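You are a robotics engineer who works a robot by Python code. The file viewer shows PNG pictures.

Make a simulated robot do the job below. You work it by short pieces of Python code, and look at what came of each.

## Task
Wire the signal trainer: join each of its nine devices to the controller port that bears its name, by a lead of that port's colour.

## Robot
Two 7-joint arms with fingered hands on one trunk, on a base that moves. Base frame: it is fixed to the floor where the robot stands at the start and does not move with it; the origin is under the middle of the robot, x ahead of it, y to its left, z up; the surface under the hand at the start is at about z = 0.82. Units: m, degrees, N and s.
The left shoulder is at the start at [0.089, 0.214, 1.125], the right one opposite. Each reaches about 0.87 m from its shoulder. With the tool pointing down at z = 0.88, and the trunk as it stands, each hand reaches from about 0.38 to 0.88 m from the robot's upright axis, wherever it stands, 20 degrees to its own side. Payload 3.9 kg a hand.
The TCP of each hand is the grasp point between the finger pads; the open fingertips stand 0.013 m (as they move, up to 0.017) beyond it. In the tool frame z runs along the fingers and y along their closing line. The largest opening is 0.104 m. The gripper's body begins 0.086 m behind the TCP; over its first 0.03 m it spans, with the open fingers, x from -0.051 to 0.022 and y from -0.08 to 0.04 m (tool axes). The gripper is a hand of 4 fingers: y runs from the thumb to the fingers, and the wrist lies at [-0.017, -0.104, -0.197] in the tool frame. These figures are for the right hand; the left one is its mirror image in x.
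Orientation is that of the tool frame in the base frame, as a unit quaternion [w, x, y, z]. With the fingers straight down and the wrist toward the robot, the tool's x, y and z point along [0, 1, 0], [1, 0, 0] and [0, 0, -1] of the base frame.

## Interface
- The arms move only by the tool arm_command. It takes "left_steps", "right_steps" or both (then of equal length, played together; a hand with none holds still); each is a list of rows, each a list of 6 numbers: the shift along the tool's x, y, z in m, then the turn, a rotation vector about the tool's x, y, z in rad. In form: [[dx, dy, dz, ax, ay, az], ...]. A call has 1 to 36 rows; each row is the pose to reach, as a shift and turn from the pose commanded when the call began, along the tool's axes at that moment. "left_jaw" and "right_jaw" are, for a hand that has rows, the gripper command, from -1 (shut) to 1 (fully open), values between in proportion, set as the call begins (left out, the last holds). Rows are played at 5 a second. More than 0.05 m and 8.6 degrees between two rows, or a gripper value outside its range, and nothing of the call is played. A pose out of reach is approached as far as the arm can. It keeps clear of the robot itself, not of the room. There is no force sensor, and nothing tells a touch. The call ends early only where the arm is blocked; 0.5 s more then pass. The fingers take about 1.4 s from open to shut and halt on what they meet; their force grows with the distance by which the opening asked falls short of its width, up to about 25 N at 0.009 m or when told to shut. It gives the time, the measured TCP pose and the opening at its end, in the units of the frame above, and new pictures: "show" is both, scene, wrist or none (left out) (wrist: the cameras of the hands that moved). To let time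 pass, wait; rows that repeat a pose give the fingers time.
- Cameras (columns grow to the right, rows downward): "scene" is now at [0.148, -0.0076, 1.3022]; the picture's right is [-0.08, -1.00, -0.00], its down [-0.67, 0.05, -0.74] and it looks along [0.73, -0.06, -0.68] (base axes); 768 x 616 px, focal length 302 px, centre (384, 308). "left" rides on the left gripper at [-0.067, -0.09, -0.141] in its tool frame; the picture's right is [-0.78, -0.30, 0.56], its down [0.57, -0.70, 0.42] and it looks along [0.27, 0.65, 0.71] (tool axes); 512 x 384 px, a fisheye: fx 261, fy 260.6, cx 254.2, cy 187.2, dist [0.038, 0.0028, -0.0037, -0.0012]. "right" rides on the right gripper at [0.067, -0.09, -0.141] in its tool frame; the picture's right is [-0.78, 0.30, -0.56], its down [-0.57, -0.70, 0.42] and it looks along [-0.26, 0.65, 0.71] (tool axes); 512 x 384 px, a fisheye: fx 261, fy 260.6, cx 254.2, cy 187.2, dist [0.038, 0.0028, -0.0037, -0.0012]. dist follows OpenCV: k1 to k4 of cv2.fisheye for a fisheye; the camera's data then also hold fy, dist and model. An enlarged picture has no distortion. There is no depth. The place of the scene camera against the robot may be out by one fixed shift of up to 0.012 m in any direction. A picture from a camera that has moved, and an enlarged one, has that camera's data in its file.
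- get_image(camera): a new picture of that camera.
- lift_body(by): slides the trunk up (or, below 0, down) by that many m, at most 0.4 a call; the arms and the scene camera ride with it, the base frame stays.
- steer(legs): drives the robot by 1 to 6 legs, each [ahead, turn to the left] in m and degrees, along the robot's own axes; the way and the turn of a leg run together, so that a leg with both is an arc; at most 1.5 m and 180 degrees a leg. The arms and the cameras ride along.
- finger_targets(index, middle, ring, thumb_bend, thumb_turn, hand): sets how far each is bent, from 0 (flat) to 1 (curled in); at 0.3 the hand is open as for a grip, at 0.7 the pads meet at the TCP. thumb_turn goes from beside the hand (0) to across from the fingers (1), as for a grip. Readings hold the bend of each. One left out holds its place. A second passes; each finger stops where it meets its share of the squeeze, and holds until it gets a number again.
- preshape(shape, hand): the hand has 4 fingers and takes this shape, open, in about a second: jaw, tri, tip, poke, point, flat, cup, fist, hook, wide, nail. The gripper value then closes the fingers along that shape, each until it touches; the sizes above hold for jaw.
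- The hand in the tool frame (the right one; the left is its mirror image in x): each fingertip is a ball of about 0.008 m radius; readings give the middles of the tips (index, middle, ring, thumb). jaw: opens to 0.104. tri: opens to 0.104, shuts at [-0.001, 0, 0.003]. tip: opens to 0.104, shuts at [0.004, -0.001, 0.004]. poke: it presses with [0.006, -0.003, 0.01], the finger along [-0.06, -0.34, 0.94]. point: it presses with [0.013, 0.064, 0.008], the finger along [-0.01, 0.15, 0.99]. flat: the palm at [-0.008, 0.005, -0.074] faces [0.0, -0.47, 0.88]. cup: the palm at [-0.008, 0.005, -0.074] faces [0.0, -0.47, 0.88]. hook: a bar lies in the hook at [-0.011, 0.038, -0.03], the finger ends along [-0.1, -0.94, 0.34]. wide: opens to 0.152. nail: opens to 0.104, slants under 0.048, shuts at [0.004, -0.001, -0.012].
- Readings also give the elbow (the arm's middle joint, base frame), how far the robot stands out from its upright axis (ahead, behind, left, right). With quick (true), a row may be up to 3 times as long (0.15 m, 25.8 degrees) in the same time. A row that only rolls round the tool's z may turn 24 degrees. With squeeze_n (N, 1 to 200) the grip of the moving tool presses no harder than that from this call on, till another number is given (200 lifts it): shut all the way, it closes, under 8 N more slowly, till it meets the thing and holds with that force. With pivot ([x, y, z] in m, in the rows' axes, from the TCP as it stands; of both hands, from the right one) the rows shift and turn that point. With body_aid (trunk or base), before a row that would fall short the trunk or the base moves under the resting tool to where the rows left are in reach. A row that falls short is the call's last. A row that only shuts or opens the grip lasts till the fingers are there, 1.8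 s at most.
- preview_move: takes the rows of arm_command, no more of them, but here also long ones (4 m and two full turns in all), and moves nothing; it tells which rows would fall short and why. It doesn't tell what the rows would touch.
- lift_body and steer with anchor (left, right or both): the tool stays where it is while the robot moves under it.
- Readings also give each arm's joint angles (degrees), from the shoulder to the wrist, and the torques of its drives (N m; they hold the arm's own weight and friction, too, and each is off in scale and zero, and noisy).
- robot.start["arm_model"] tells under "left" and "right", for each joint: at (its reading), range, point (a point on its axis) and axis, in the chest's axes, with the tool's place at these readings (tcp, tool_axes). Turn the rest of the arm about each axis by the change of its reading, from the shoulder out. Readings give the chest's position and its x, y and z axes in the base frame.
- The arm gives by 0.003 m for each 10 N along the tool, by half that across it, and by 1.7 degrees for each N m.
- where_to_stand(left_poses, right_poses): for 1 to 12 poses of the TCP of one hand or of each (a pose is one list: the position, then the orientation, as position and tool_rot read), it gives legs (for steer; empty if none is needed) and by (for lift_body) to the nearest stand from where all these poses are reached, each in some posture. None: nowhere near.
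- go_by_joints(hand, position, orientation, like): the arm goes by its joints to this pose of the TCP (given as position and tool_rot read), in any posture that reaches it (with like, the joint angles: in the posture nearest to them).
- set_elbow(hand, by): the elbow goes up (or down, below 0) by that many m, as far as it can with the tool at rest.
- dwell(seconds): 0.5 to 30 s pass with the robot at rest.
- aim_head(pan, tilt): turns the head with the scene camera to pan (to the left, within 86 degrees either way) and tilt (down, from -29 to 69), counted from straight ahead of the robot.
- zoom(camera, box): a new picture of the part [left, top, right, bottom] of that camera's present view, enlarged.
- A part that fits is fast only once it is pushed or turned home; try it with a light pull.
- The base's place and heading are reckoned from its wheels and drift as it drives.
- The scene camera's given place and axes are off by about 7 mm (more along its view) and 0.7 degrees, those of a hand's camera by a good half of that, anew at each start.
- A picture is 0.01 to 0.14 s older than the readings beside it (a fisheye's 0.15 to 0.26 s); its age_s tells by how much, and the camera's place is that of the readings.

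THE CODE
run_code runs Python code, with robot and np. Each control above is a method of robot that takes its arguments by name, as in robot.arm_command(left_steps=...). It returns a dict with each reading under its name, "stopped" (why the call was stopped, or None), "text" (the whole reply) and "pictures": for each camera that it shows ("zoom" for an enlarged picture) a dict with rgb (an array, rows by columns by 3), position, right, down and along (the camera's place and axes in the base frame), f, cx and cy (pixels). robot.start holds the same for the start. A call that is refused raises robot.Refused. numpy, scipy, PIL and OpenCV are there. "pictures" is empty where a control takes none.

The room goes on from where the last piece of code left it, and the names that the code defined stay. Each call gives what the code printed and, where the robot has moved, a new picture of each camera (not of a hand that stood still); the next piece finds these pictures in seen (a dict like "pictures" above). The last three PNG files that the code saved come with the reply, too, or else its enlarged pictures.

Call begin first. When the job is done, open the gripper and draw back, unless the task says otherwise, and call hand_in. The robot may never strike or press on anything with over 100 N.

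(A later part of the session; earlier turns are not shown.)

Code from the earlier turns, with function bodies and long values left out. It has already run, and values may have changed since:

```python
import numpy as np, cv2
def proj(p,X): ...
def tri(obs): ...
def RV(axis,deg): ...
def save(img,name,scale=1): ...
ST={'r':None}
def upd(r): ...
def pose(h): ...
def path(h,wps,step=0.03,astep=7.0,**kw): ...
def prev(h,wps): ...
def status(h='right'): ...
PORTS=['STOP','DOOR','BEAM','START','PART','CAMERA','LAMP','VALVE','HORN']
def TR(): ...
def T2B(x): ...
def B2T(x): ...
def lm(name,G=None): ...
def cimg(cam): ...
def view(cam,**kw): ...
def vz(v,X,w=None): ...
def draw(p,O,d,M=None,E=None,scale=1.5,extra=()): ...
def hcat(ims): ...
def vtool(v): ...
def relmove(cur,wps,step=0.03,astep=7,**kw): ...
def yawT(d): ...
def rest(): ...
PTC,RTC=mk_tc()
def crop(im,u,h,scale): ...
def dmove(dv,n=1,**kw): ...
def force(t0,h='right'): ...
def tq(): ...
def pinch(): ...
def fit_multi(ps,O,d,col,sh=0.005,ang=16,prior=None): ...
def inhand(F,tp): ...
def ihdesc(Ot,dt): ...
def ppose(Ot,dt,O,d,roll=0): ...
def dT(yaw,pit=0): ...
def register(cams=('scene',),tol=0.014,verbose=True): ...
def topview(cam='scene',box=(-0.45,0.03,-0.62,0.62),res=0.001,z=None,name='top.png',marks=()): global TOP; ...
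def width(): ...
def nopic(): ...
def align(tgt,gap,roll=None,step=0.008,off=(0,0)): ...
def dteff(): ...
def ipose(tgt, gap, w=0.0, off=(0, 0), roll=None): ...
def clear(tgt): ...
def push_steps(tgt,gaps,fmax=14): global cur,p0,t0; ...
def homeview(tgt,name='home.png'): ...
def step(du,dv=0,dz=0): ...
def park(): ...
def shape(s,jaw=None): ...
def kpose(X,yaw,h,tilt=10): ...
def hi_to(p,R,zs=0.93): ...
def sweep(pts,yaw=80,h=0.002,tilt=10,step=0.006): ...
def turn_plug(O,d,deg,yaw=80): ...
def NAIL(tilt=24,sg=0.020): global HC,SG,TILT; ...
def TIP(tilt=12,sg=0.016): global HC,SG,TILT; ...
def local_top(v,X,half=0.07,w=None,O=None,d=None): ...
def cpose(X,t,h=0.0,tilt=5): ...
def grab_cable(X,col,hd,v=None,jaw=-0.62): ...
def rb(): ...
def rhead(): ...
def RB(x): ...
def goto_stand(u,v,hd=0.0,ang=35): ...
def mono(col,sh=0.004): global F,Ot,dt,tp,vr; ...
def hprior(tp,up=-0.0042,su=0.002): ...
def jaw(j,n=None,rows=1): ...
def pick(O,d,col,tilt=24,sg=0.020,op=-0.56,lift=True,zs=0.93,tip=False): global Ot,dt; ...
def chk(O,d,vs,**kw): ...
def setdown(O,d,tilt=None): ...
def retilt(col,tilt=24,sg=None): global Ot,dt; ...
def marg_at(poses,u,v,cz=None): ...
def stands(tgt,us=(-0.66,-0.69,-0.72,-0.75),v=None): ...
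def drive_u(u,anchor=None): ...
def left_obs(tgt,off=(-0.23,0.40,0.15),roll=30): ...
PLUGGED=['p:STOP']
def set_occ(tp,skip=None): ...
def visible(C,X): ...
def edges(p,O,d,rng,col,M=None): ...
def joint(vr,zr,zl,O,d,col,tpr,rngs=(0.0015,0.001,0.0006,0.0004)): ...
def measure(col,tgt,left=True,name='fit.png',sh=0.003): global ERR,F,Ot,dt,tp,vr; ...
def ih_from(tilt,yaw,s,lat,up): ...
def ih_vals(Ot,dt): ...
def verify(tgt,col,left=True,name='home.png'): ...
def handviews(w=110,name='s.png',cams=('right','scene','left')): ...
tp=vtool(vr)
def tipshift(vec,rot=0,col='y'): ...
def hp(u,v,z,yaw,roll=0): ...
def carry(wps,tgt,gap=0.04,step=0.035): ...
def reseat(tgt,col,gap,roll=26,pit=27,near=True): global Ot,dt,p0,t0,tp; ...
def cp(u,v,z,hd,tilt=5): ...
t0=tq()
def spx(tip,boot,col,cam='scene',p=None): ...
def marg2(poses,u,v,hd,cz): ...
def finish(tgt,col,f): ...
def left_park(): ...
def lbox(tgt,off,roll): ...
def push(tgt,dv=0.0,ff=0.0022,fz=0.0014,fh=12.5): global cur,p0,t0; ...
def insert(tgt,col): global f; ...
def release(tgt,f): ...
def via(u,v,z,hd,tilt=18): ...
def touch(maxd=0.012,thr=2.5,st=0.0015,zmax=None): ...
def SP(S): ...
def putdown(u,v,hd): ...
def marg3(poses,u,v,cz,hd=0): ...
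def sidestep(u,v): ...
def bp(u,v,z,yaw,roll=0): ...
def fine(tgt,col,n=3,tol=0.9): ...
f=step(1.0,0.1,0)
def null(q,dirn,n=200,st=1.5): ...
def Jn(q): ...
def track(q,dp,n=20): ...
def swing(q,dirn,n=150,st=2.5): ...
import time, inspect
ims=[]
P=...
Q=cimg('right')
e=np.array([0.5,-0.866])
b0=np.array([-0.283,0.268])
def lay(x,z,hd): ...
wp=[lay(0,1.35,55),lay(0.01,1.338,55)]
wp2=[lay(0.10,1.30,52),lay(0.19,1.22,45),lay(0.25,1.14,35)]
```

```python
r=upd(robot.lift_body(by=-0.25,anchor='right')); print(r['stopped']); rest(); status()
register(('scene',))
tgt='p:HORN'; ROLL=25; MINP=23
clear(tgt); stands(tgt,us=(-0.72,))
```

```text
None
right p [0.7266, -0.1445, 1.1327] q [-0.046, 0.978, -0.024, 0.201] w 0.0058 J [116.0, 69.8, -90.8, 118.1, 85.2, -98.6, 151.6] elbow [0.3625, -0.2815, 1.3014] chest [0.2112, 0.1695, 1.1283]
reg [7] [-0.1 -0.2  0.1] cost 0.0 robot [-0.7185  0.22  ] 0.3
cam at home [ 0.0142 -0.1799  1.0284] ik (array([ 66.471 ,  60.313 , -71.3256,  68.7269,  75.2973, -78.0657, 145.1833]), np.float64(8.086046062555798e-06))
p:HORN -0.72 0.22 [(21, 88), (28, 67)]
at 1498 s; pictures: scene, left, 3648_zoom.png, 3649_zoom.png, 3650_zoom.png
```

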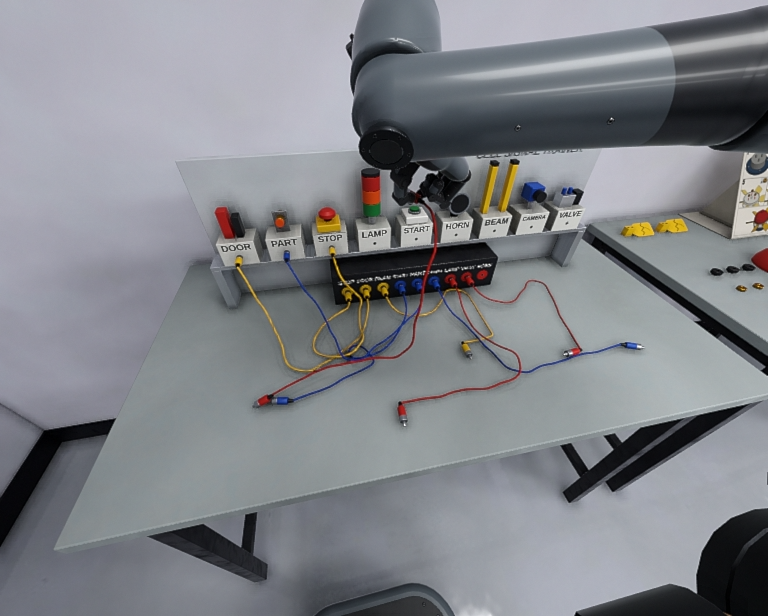

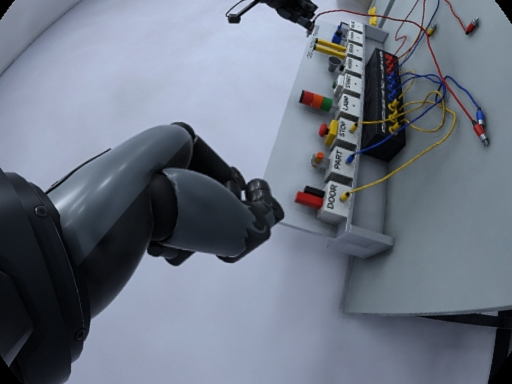

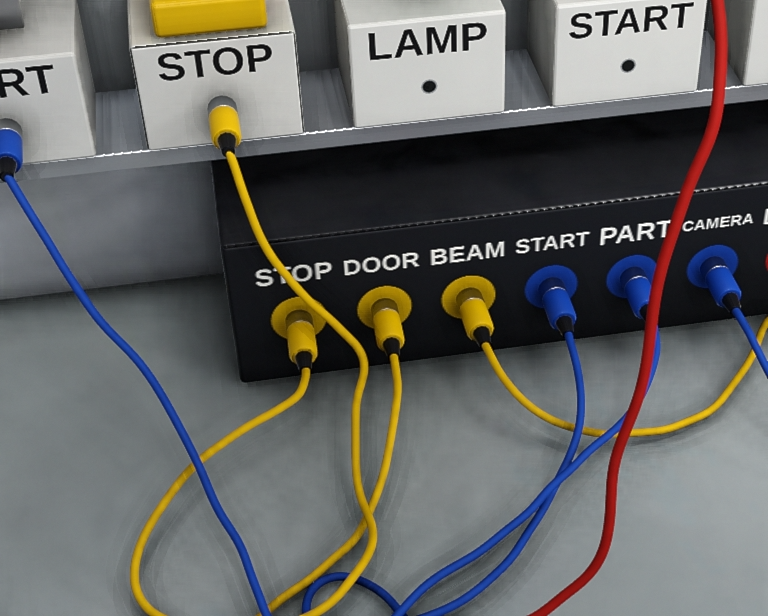

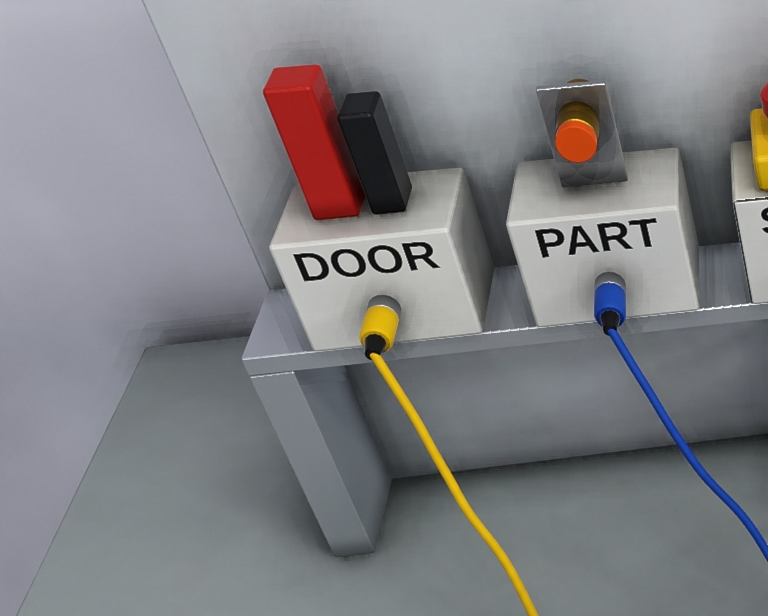

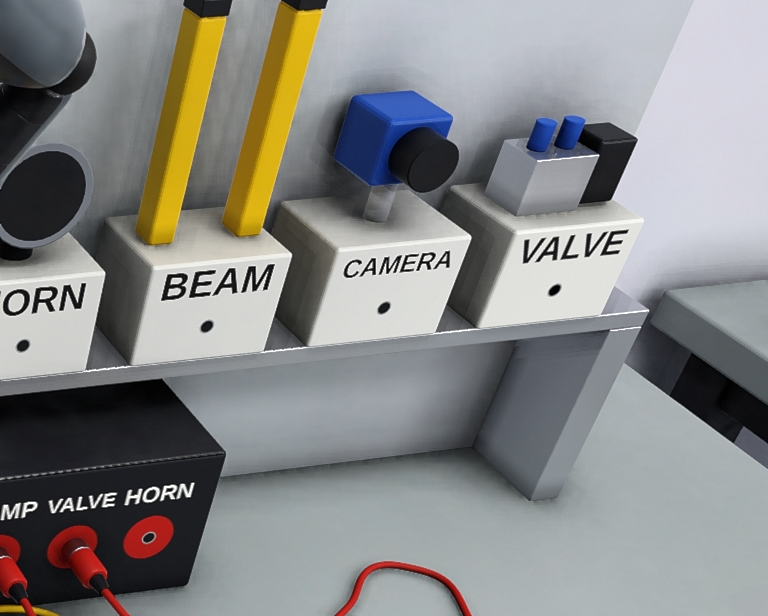

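```python
wp=[bp(-0.20,-0.05,1.20,45),bp(-0.21,-0.30,1.20,45)]
print(prev('right',wp)[:100])
path('right',wp,step=0.015,astep=4); rest(); print(width())
topview(box=(-0.42,0.02,-0.55,0.45),res=0.0008)
```

```text
every row is in reach
right fingertips at the last pose, as now bent (base frame): [[0.58, -0.475, 1
24.9
at 1506 s; pictures: scene, right, top.png
```

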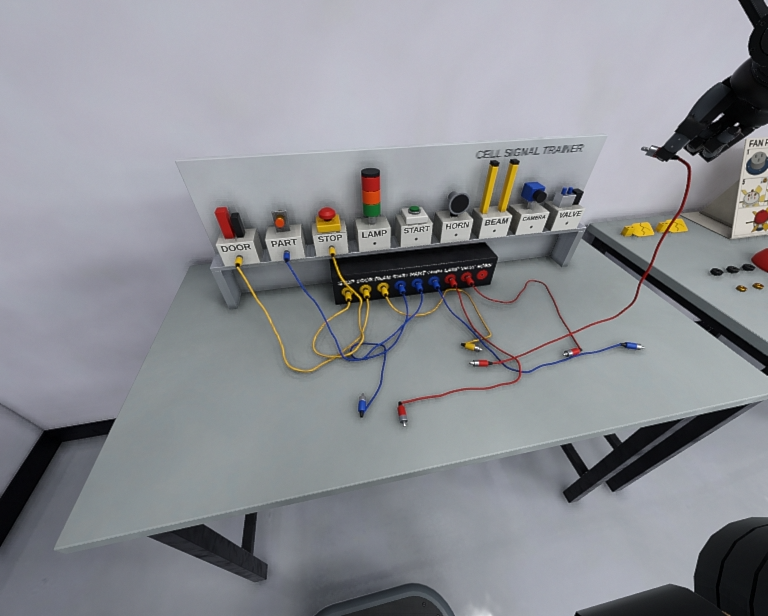

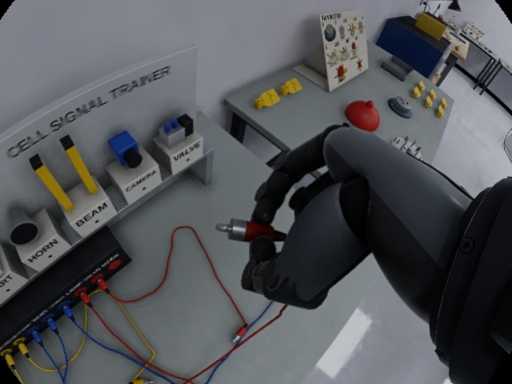

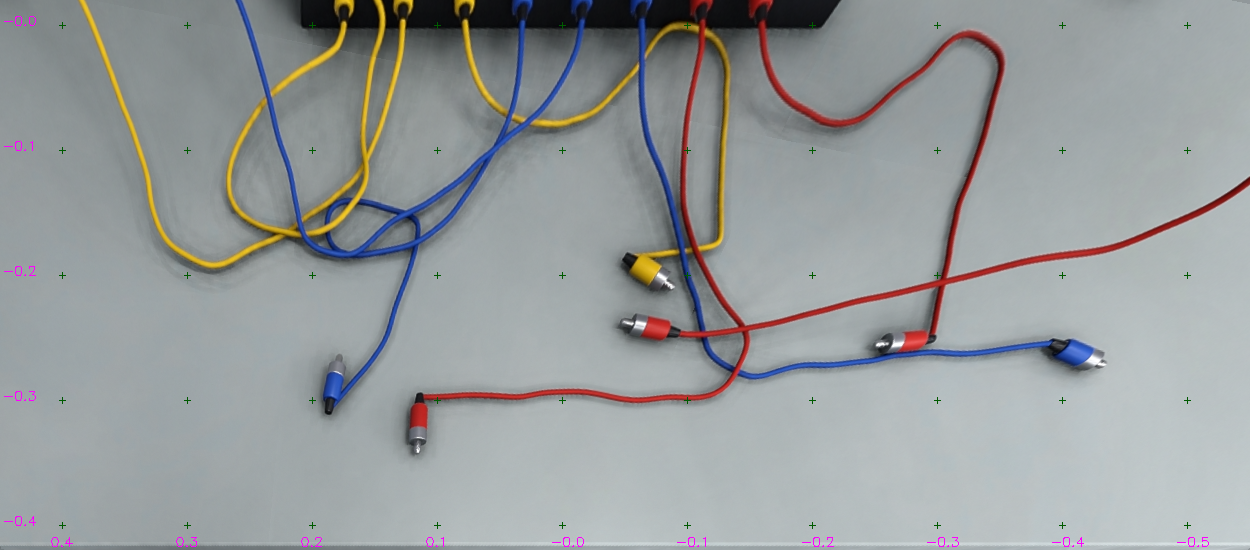

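```python
wp=[bp(-0.21,-0.22,1.08,35),bp(-0.19,-0.20,0.96,15,12)]
print(prev('right',wp)[:100])
path('right',wp,step=0.02,astep=5); rest(); print(width())
carry([],tgt)
print(left_obs(tgt,off=(-0.225,0.41,0.15),roll=48)); rest()
measure('r',tgt)
```

```text
every row is in reach
right fingertips at the last pose, as now bent (base frame): [[0.623, -0.396, 
24.9
w 23.1
True
tilt 17.6 yaw -4.5 s 21.9 lat -3.1 up -3.6 | R (59, 64) L (45, 48) lm 1 4 e [-0.4 -1.1 -0. ] k -0.2% | tip [-38.92  -3.1    1.05] dir (-4.5, 4.8)
at 1518 s; pictures: scene, right, left, fit.png
```

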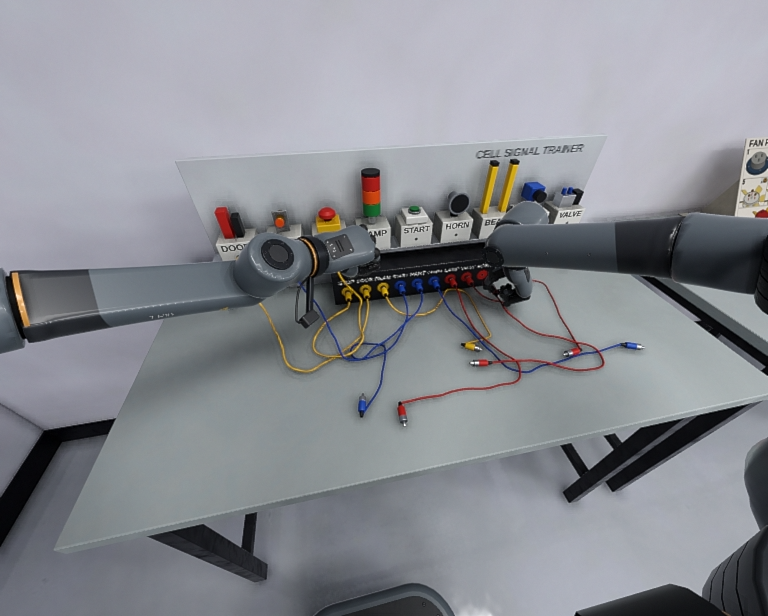

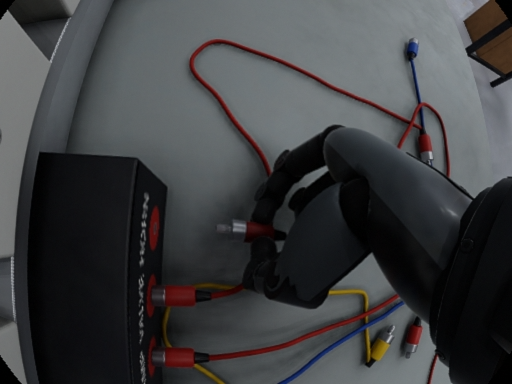

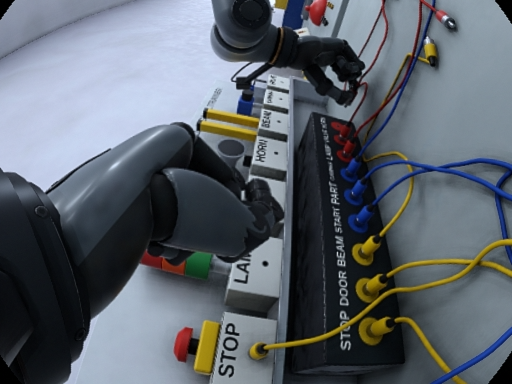

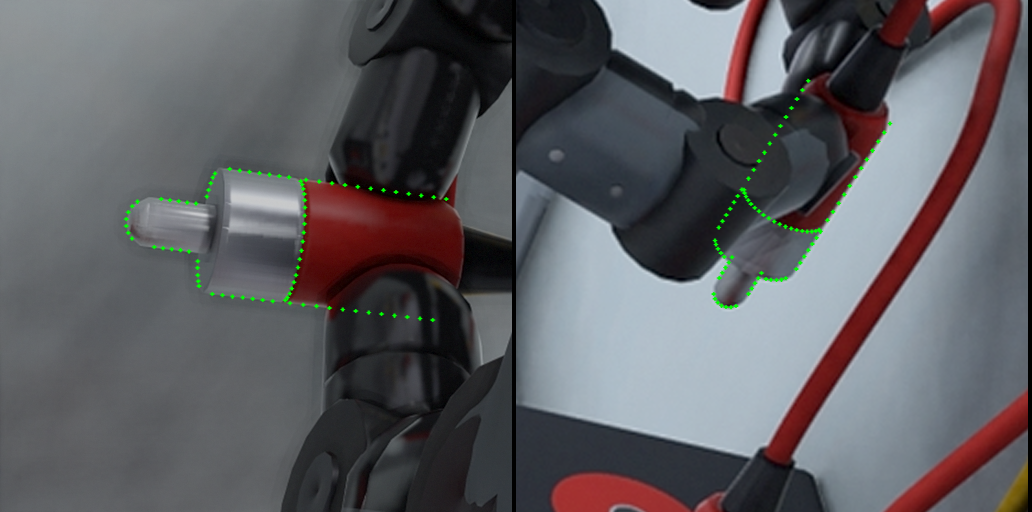

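```python
clear(tgt)
ok=fine(tgt,'r'); print(ok)
if ok: insert(tgt,'r')
```

```text
cam at home [ 0.0131 -0.179   1.0279] ik (array([ 67.1731,  61.4142, -72.9519,  69.581 ,  76.553 , -76.6999, 143.1318]), np.float64(5.024599722257856e-06))
tilt 17.6 yaw -1.7 s 22.3 lat -3.1 up -3.7 | R (58, 63) L (32, 39) lm 1 3 e [-0.  -1.4  0.6] k -0.1% | tip [-1.48 -2.9  -1.35] dir (-5.2, 3.5)
tilt 17.5 yaw -1.8 s 22.3 lat -3.1 up -3.8 | R (61, 64) L (33, 40) lm 1 3 e [-0.4 -1.5  0.3] k -0.1% | tip [-3.41  0.82  0.32] dir (-2.0, 5.2)
True
0.5:-1.1(3|0.1,-1.4) -1.5:-0.6(5|-1.1,-1.8) -3.5:1.2(7|-0.4,0.3) -5.5:2.4(7|0.2,-0.5) -7.5:5.5(9|0.0,-1.3) -9.5:6.4(9|0.8,-1.0) -11.5:7.1(10|-0.5,-1.2) -13.5:7.4(12|-1.1,-0.8) -15.5:6.1(15|-0.3,-2.2) -17.0:9.2(15|-0.2,-2.1) -18.3:12.5(15|0.2,-2.0) -19.6:13.8(16|0.2,-1.9)
F [13.8  0.7  3.7] fb [-0.8  1.2]
at 1530 s; pictures: scene, right, fit.png, home.png
```

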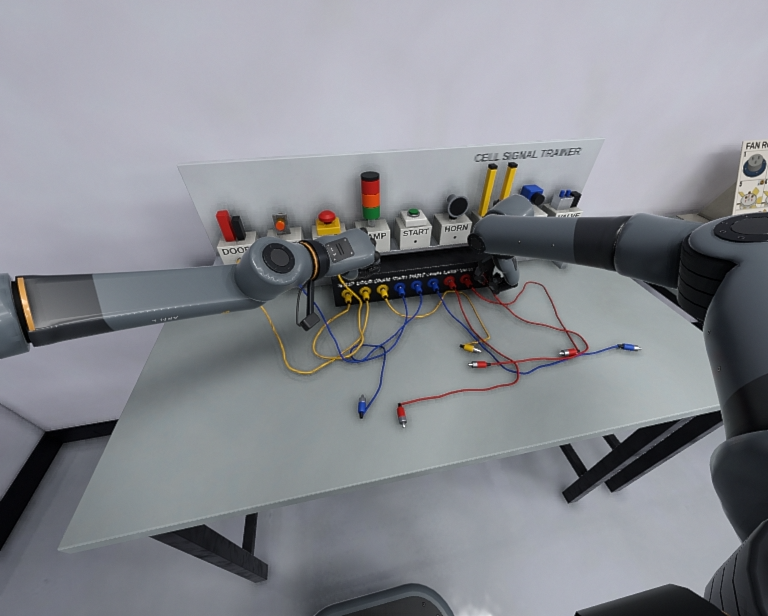

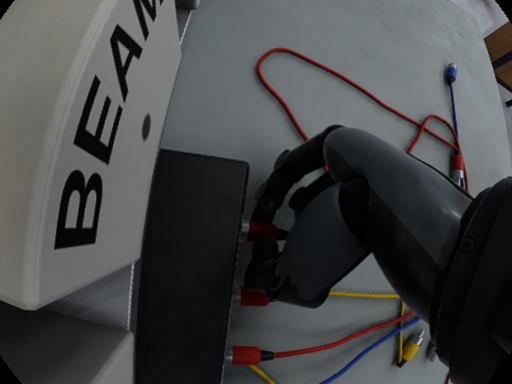

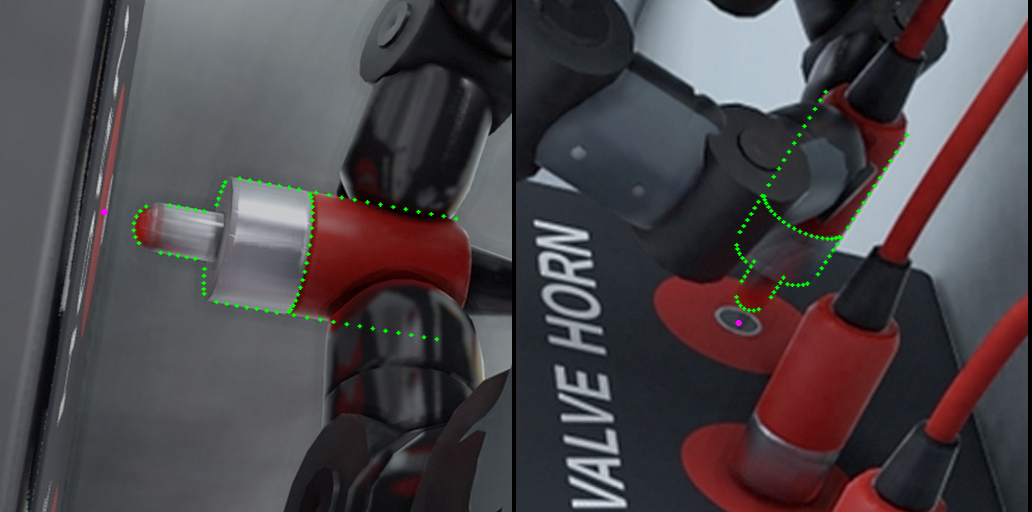

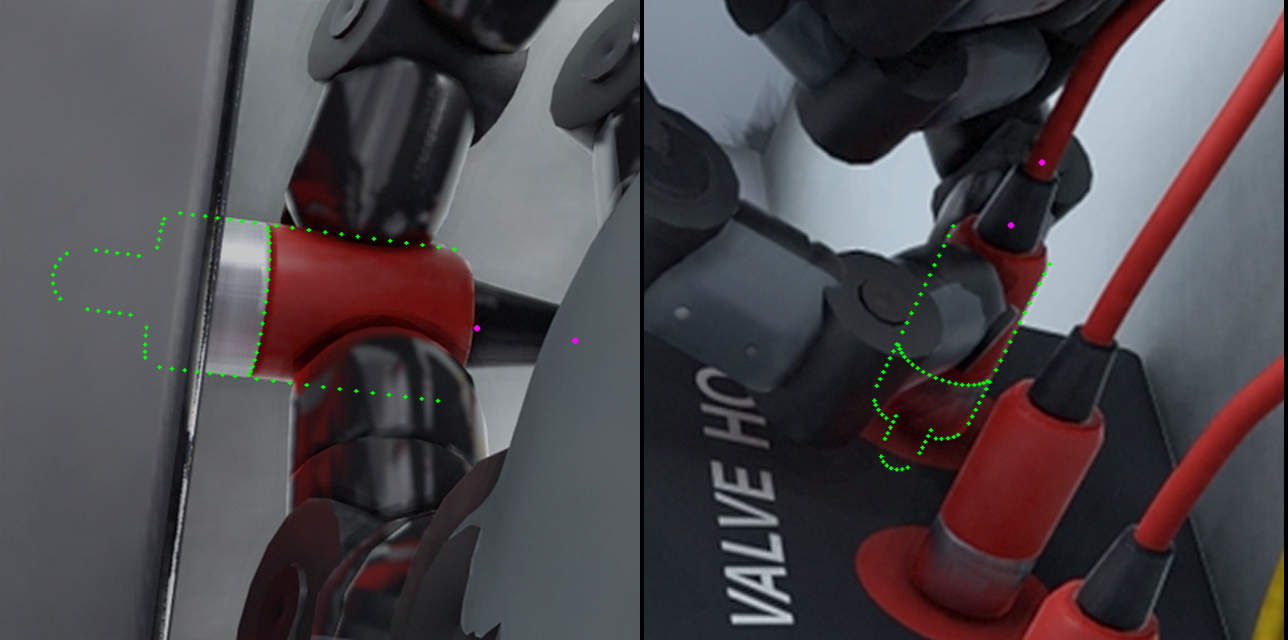

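```python
release(tgt,f); verify(tgt,'r')
z=robot.zoom(camera='right',box=[130,215,260,345]); save(z['pictures']['zoom']['rgb'],'z.png')
left_park(); park(); topview(box=(-0.42,0.02,-0.55,0.45),res=0.0008)
```

```text
eased [ 5.9 -0.4  3.6]
VERIFY p:HORN [ 0.   -0.13  0.01] (0.1, 0.1) 101 109
at 1543 s; pictures: scene, right, left, home.png, z.png, top.png
```

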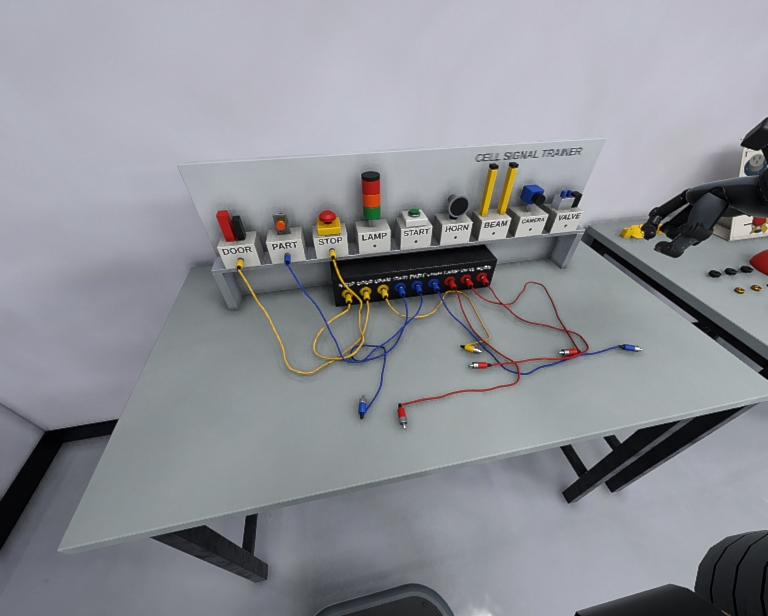

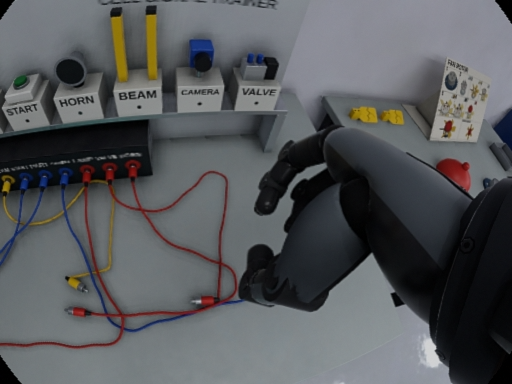

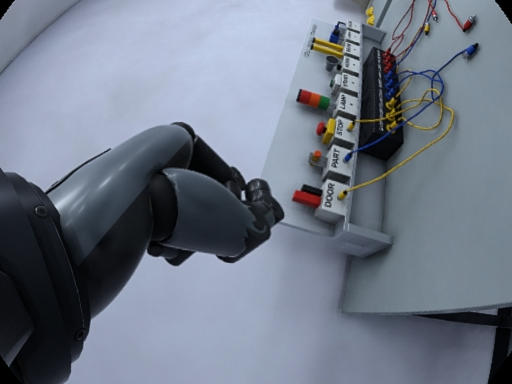

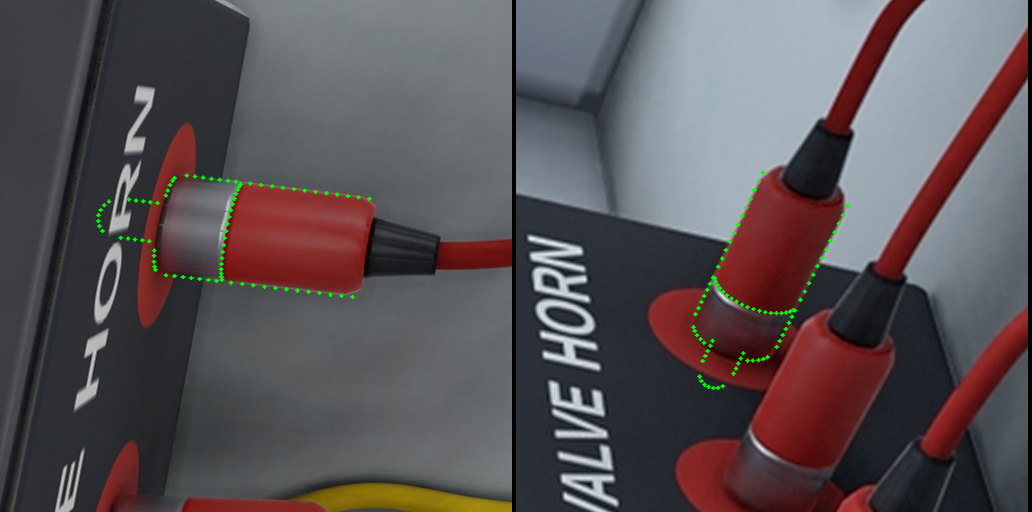

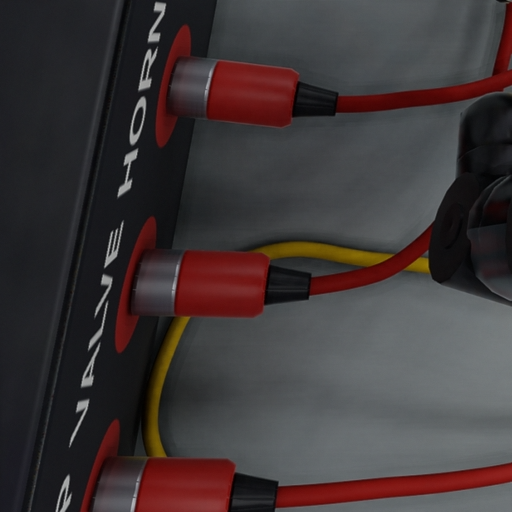

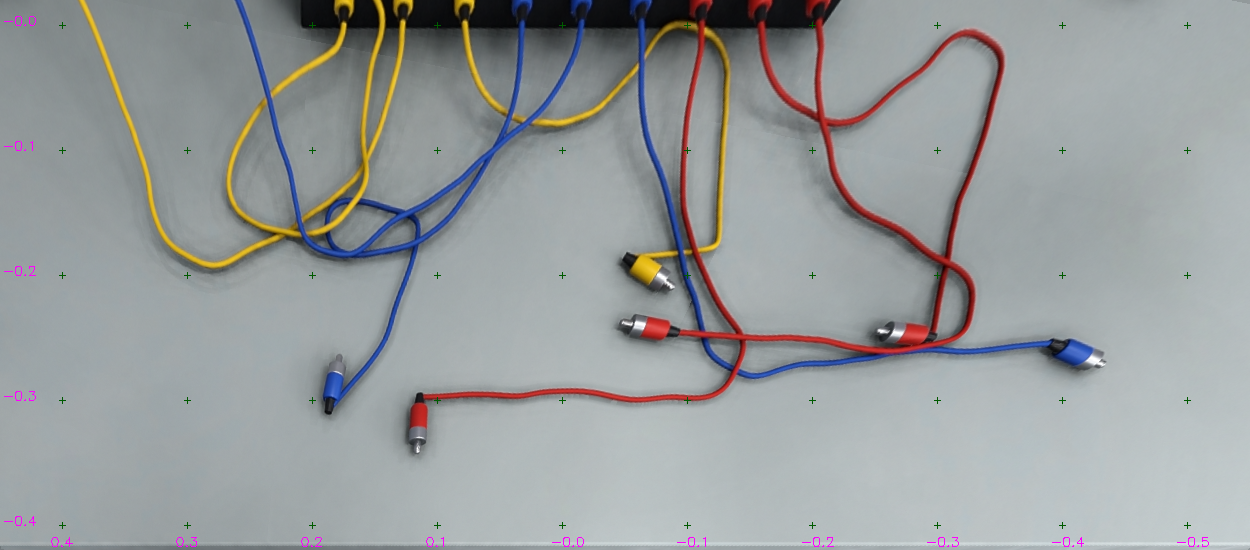

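```python
print(PORTS, PLUGGED)
COL={'STOP':'y','DOOR':'y','BEAM':'y','START':'b','PART':'b','CAMERA':'b','LAMP':'r','VALVE':'r','HORN':'r'}
NAIL(24,0.02); Ot,dt=ih_from(24,-2,21,-2.0,-3.8)
def sweep(vlist,names,u=-0.055,z=0.90,roll=10):
    out={n:[] for n in names}
    for v in vlist:
        wp=[hp(u,v,z,0,roll)]
        t=prev('right',wp)
        if not t.startswith('every'): print(v,t[:150]); continue
        path('right',wp,step=0.03,astep=7); rest(); vr=view('right',maxz=6)
        p,R=pose('right'); c=B2T(p+R@PTC); print('cam',c.round(3))
        for n in names:
            if abs(lm(n)[1]-c[1])<0.135: out[n].append(vz(vr,T2B(lm(n)+[-0.018,0,0])))
    return out
via(-0.16,-0.26,0.98,10,24)
PN=['p:'+k for k in ['HORN','VALVE','LAMP','CAMERA','PART','START','BEAM']]
SW=sweep([-0.22,-0.12,-0.02],PN)
def fitall(SW):
    ims=[]
    for n,zs in SW.items():
        if not zs: continue
        O=T2B(lm(n)); Fq=fit_multi(zs,O,dT(0),COL[n[2:]],sh=0.003,ang=8)
        print(n,len(zs),((B2T(Fq['O'])-lm(n))*1000).round(2),yawT(Fq['d']),Fq['inl'])
fitall(SW)
```

```text
['STOP', 'DOOR', 'BEAM', 'START', 'PART', 'CAMERA', 'LAMP', 'VALVE', 'HORN'] ['p:STOP', 'd:STOP', 'p:DOOR', 'd:DOOR', 'p:BEAM', 'p:START', 'p:PART', 'd:PART', 'p:CAMERA', 'p:LAMP', 'p:VALVE', 'p:HORN']
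cam [-0.046 -0.176  1.064]
cam [-0.046 -0.076  1.065]
cam [-0.046  0.024  1.064]
p:HORN 2 [-0.09 -0.11 -0.19] (0.1, 0.1) 114
p:VALVE 2 [-0.45 -0.32 -0.41] (2.8, 2.0) 105
p:LAMP 3 [ 0.35 -0.11  0.13] (2.0, 1.4) 110
p:CAMERA 3 [ 0.08  0.01 -0.45] (0.1, -0.7) 98
p:PART 2 [ 0.17  0.18 -1.28] (-0.3, -3.3) 68
p:START 2 [-0.55  0.52 -3.17] (0.4, -9.4) 46
p:BEAM 1 [0.17 0.16 0.98] (1.2, 2.5) 64
at 1551 s; pictures: scene, right, 3816_zoom.png, 3817_zoom.png, 3818_zoom.png
```

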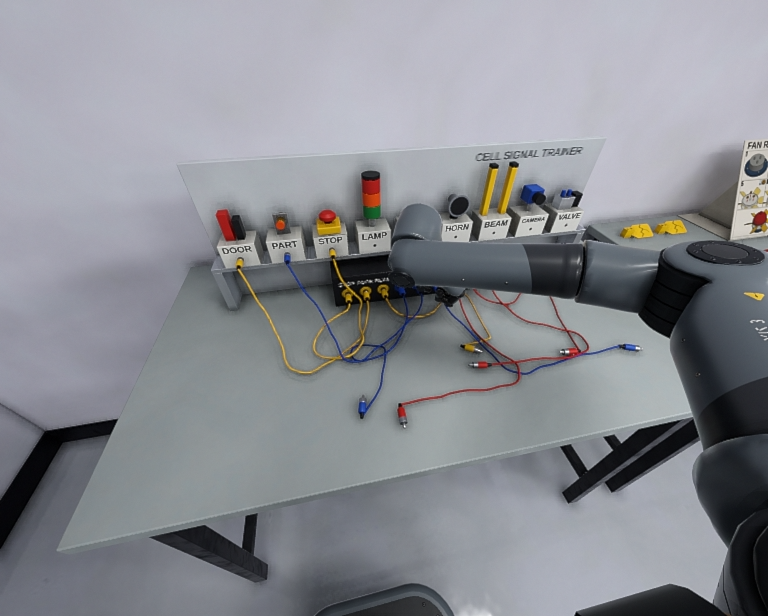

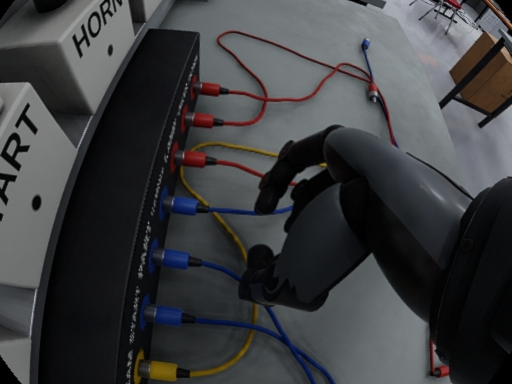

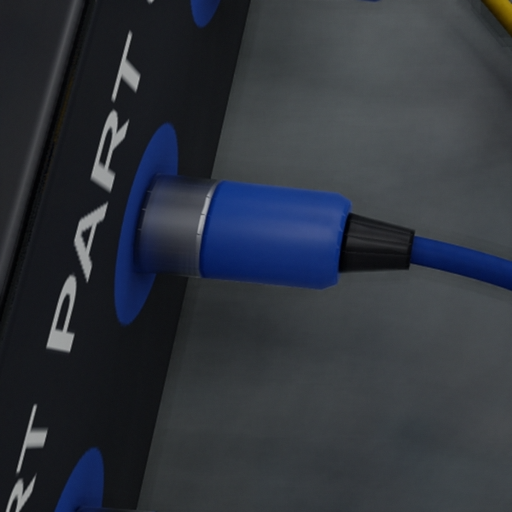

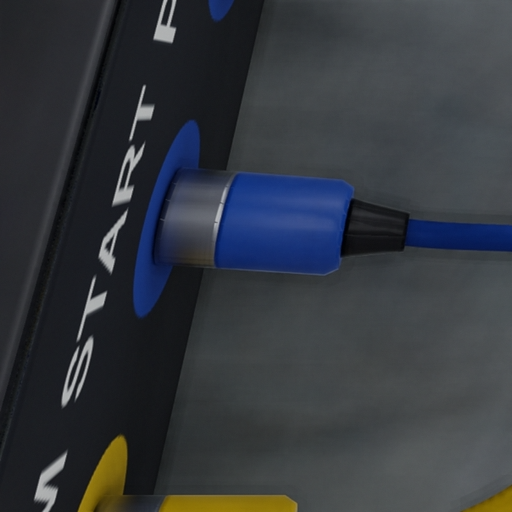

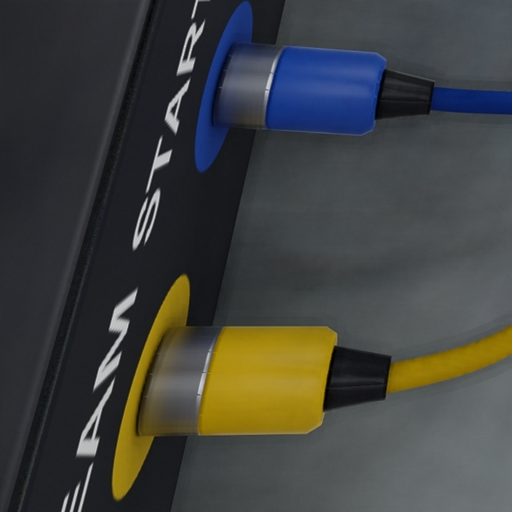

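```python
tgt='p:VALVE'
TIP(24,0.021); Ot,dt=ih_from(24,0,22,0,-0.5)
RR=5
Og=T2B(lm(tgt)); pg,Rg=ppose(Ot,dt,Og,dT(0),RR)
print('cam',B2T(pg+Rg@PTC))
up=RV(dT(0),RR)@np.array([0,0,1.])
wp=[(pg+up*0.04-dT(0)*0.03,Rg),(pg+up*0.03-dT(0)*0.004,Rg)]
print(prev('right',wp+[(pg+dT(0)*0.008,Rg)])[:300])
path('right',wp[:1],step=0.03,astep=6); shape('tip',-0.6); path('right',wp[1:],step=0.01); rest()
print(left_obs(tgt,off=(-0.225,0.41,0.15),roll=48)); rest()
print([k for k in ST['r'] if 'tip' in k or 'finger' in k])
handviews(w=150)
```

```text
cam [-0.0002 -0.0703  1.0308]
every row is in reach
right fingertips at the last pose, as now bent (base frame): [[0.783, -0.384, 0.874], [0.764, -0.354, 0.901], [0.748, -0.34, 0.902], [0.794, -0.347, 0.878]]
True
['left_fingertips', 'right_fingertips']
at 1561 s; pictures: scene, right, left, s.png
```

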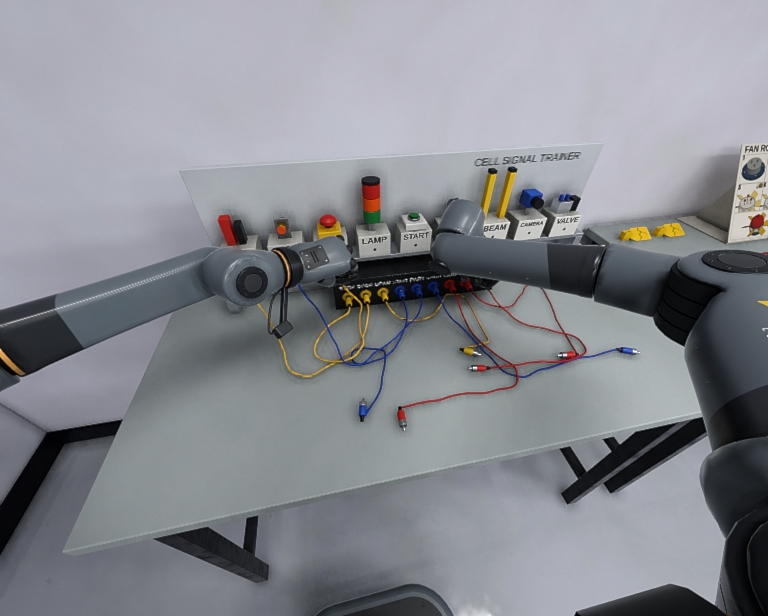

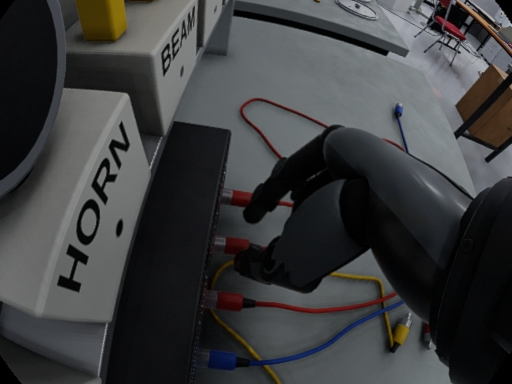

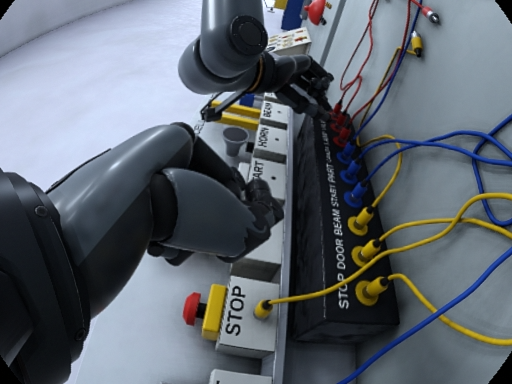

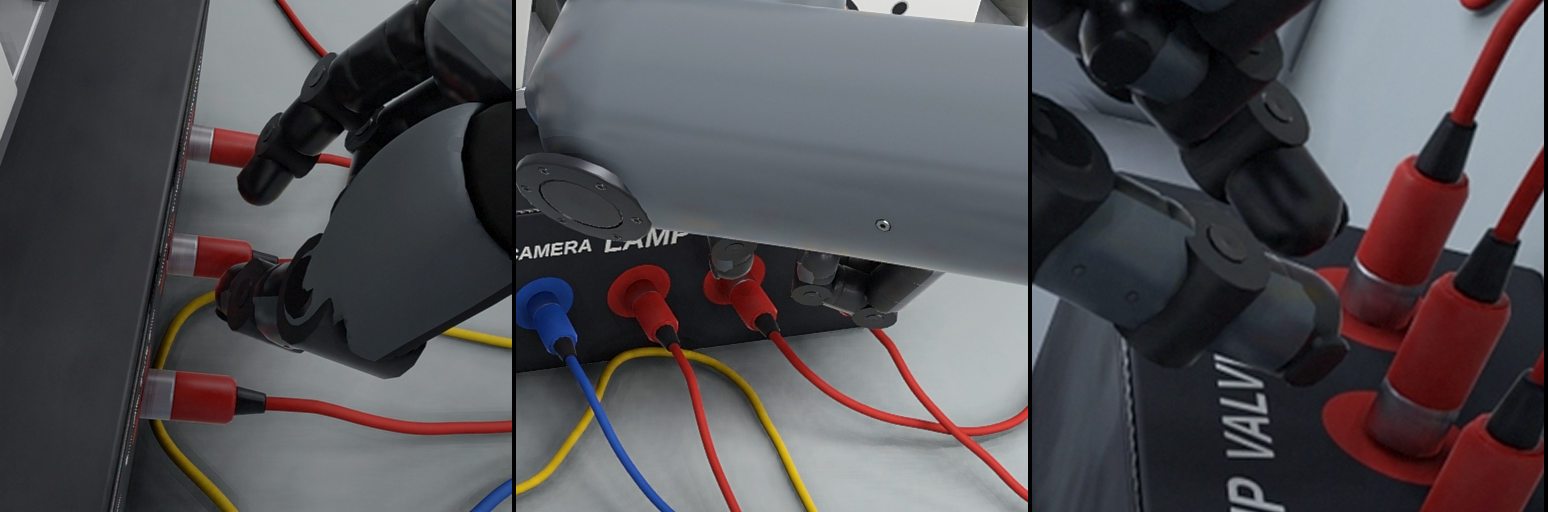

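```python
def around(tgt,col,pg,Rg):
    global tp,t0
    vr=view('right',maxz=5); tp=vtool(vr); t0=tq()
    relmove(tp,[(pg+up*0.02,Rg),(pg,Rg)],step=0.007); rest(); print('around',(TR().T@force(t0)).round(1))
    return look2(tgt,col)
def look2(tgt,col,name='home.png'):
    global tp
    vr=view('right',maxz=5); tp=vtool(vr); vl=view('left'); O=T2B(lm(tgt)); c=O-dT(0)*0.015; zr=vz(vr,c); zl=vz(vl,c)
    Fq=fit_multi([zr,zl],O,dT(0),col,sh=0.003,ang=8); o,dd=inhand(Fq,tp)
    print(tgt,((B2T(Fq['O'])-lm(tgt))*1000).round(2),yawT(Fq['d']),Fq['inl'],ihdesc(o,dd))
    ex=[O-dT(0)*0.03,O-dT(0)*0.0395]
    save(hcat([draw(zr,O,dT(0),scale=1.25,extra=ex),crop(draw(zl,O,dT(0),scale=2.5,extra=ex),proj(zl,c),320,2.5)]),name); return Fq
Fq=around(tgt,'r',pg,Rg)
print([B2T(x).round(4) for x in ST['r']['right_fingertips']])
```

```text
around [-0.2 -0.5  0.1]
p:VALVE [-1.21 -0.08 -0.05] (3.0, 2.1) 66 tilt 21.9 yaw -3.5 s 23.4 lat 1.8 up -2.4
[array([-0.8752,  0.0208,  0.0045]), array([-0.8874, -0.0057, -0.0461]), array([-0.9048, -0.0135, -0.0537]), array([-0.8726, -0.0161,  0.0033])]
at 1563 s; pictures: scene, right, home.png
```

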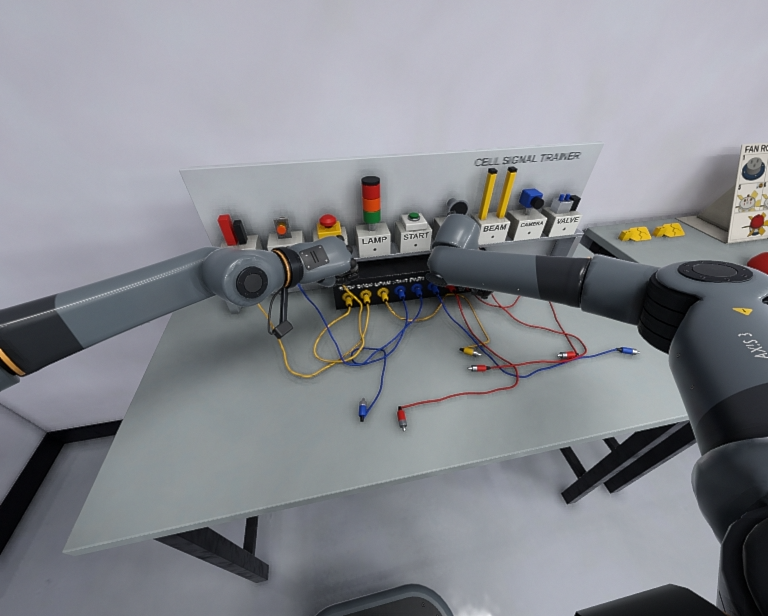

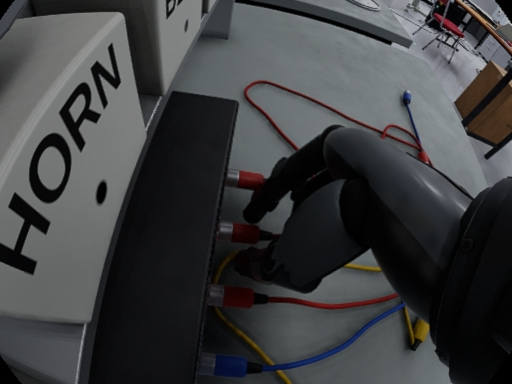

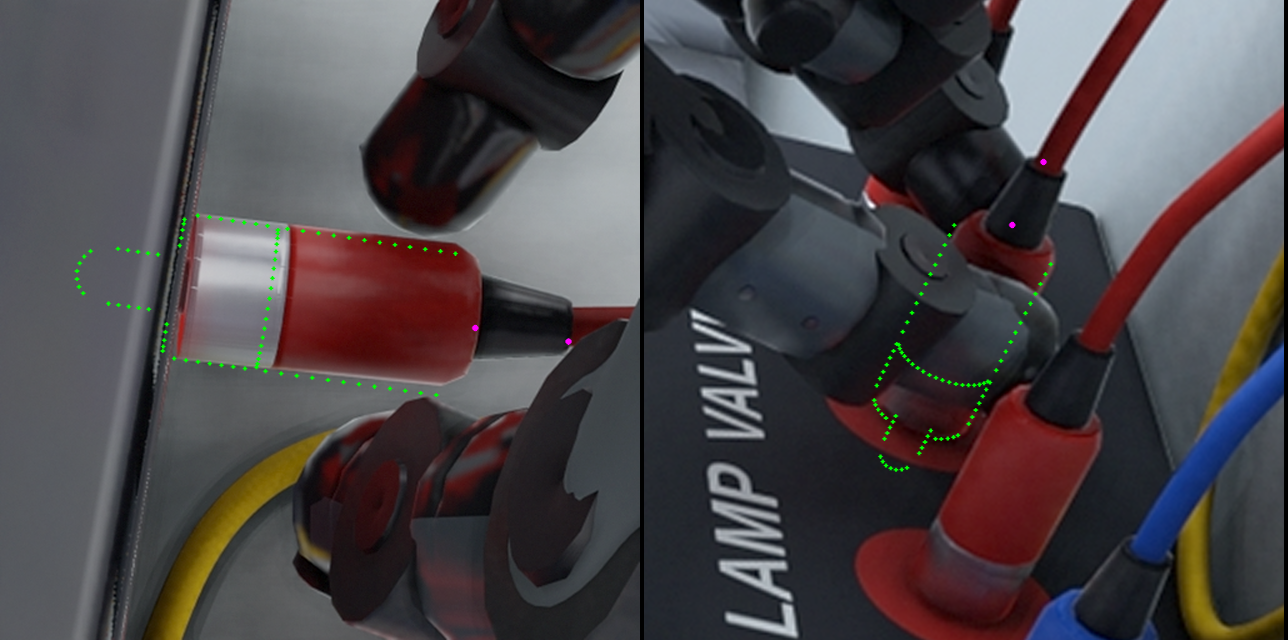

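```python
dmove(TR()@np.array([0.003,-0.0015,-0.002])); rest(); t0=tq(); p0=pinch()
jaw(-1,6,2); jaw(-1,25); rest(); print('shut',width(),(TR().T@force(t0)).round(1))
Fq=look2(tgt,'r','a.png')
for k in range(8):
    f=step(1.5,0.15,0.1)
    if f[0]>14: break
rest(); Fq=look2(tgt,'r')
```

```text
shut 22.7 [-2.4  0.3  0.5]
p:VALVE [-0.65 -1.21 -1.96] (3.8, -1.9) 56 tilt 26.0 yaw -4.0 s 19.5 lat -0.7 up 1.1
(1.5, 0.15, 0.1) [ 2.1 -1.  -0.2] F [0.  1.9 2.1] w 24.0 q [-0.03, 0.938, -0.277, 0.205] 
(1.5, 0.15, 0.1) [0.9 0.  1. ] F [2.4 3.  2.2] w 23.3 q [-0.031, 0.939, -0.277, 0.203] 
(1.5, 0.15, 0.1) [1.3 0.  1. ] F [5.8 2.2 2.6] w 23.8 q [-0.031, 0.939, -0.278, 0.201] 
(1.5, 0.15, 0.1) [ 2.8 -0.   0.2] F [6.5 2.  4. ] w 23.8 q [-0.031, 0.939, -0.277, 0.201] 
(1.5, 0.15, 0.1) [ 2.6 -0.   0.3] F [7.1 1.7 4.1] w 23.8 q [-0.031, 0.939, -0.277, 0.201] 
(1.5, 0.15, 0.1) [2.8 0.  0.3] F [11.1  2.1  3.6] w 23.8 q [-0.03, 0.939, -0.277, 0.2] 
(1.5, 0.15, 0.1) [3.1 0.2 0.4] F [13.8  2.3  4.2] w 23.8 q [-0.03, 0.939, -0.278, 0.199] 
(1.5, 0.15, 0.1) [ 5.  -1.1  0.2] F [11.5  1.5  3.9] w 23.3 q [-0.03, 0.939, -0.278, 0.2] 
p:VALVE [-0.88 -1.01 -0.64] (5.1, -3.9) 52 tilt 27.7 yaw -5.5 s 13.8 lat -0.4 up 1.7
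at 1572 s; pictures: scene, right, a.png, home.png
```

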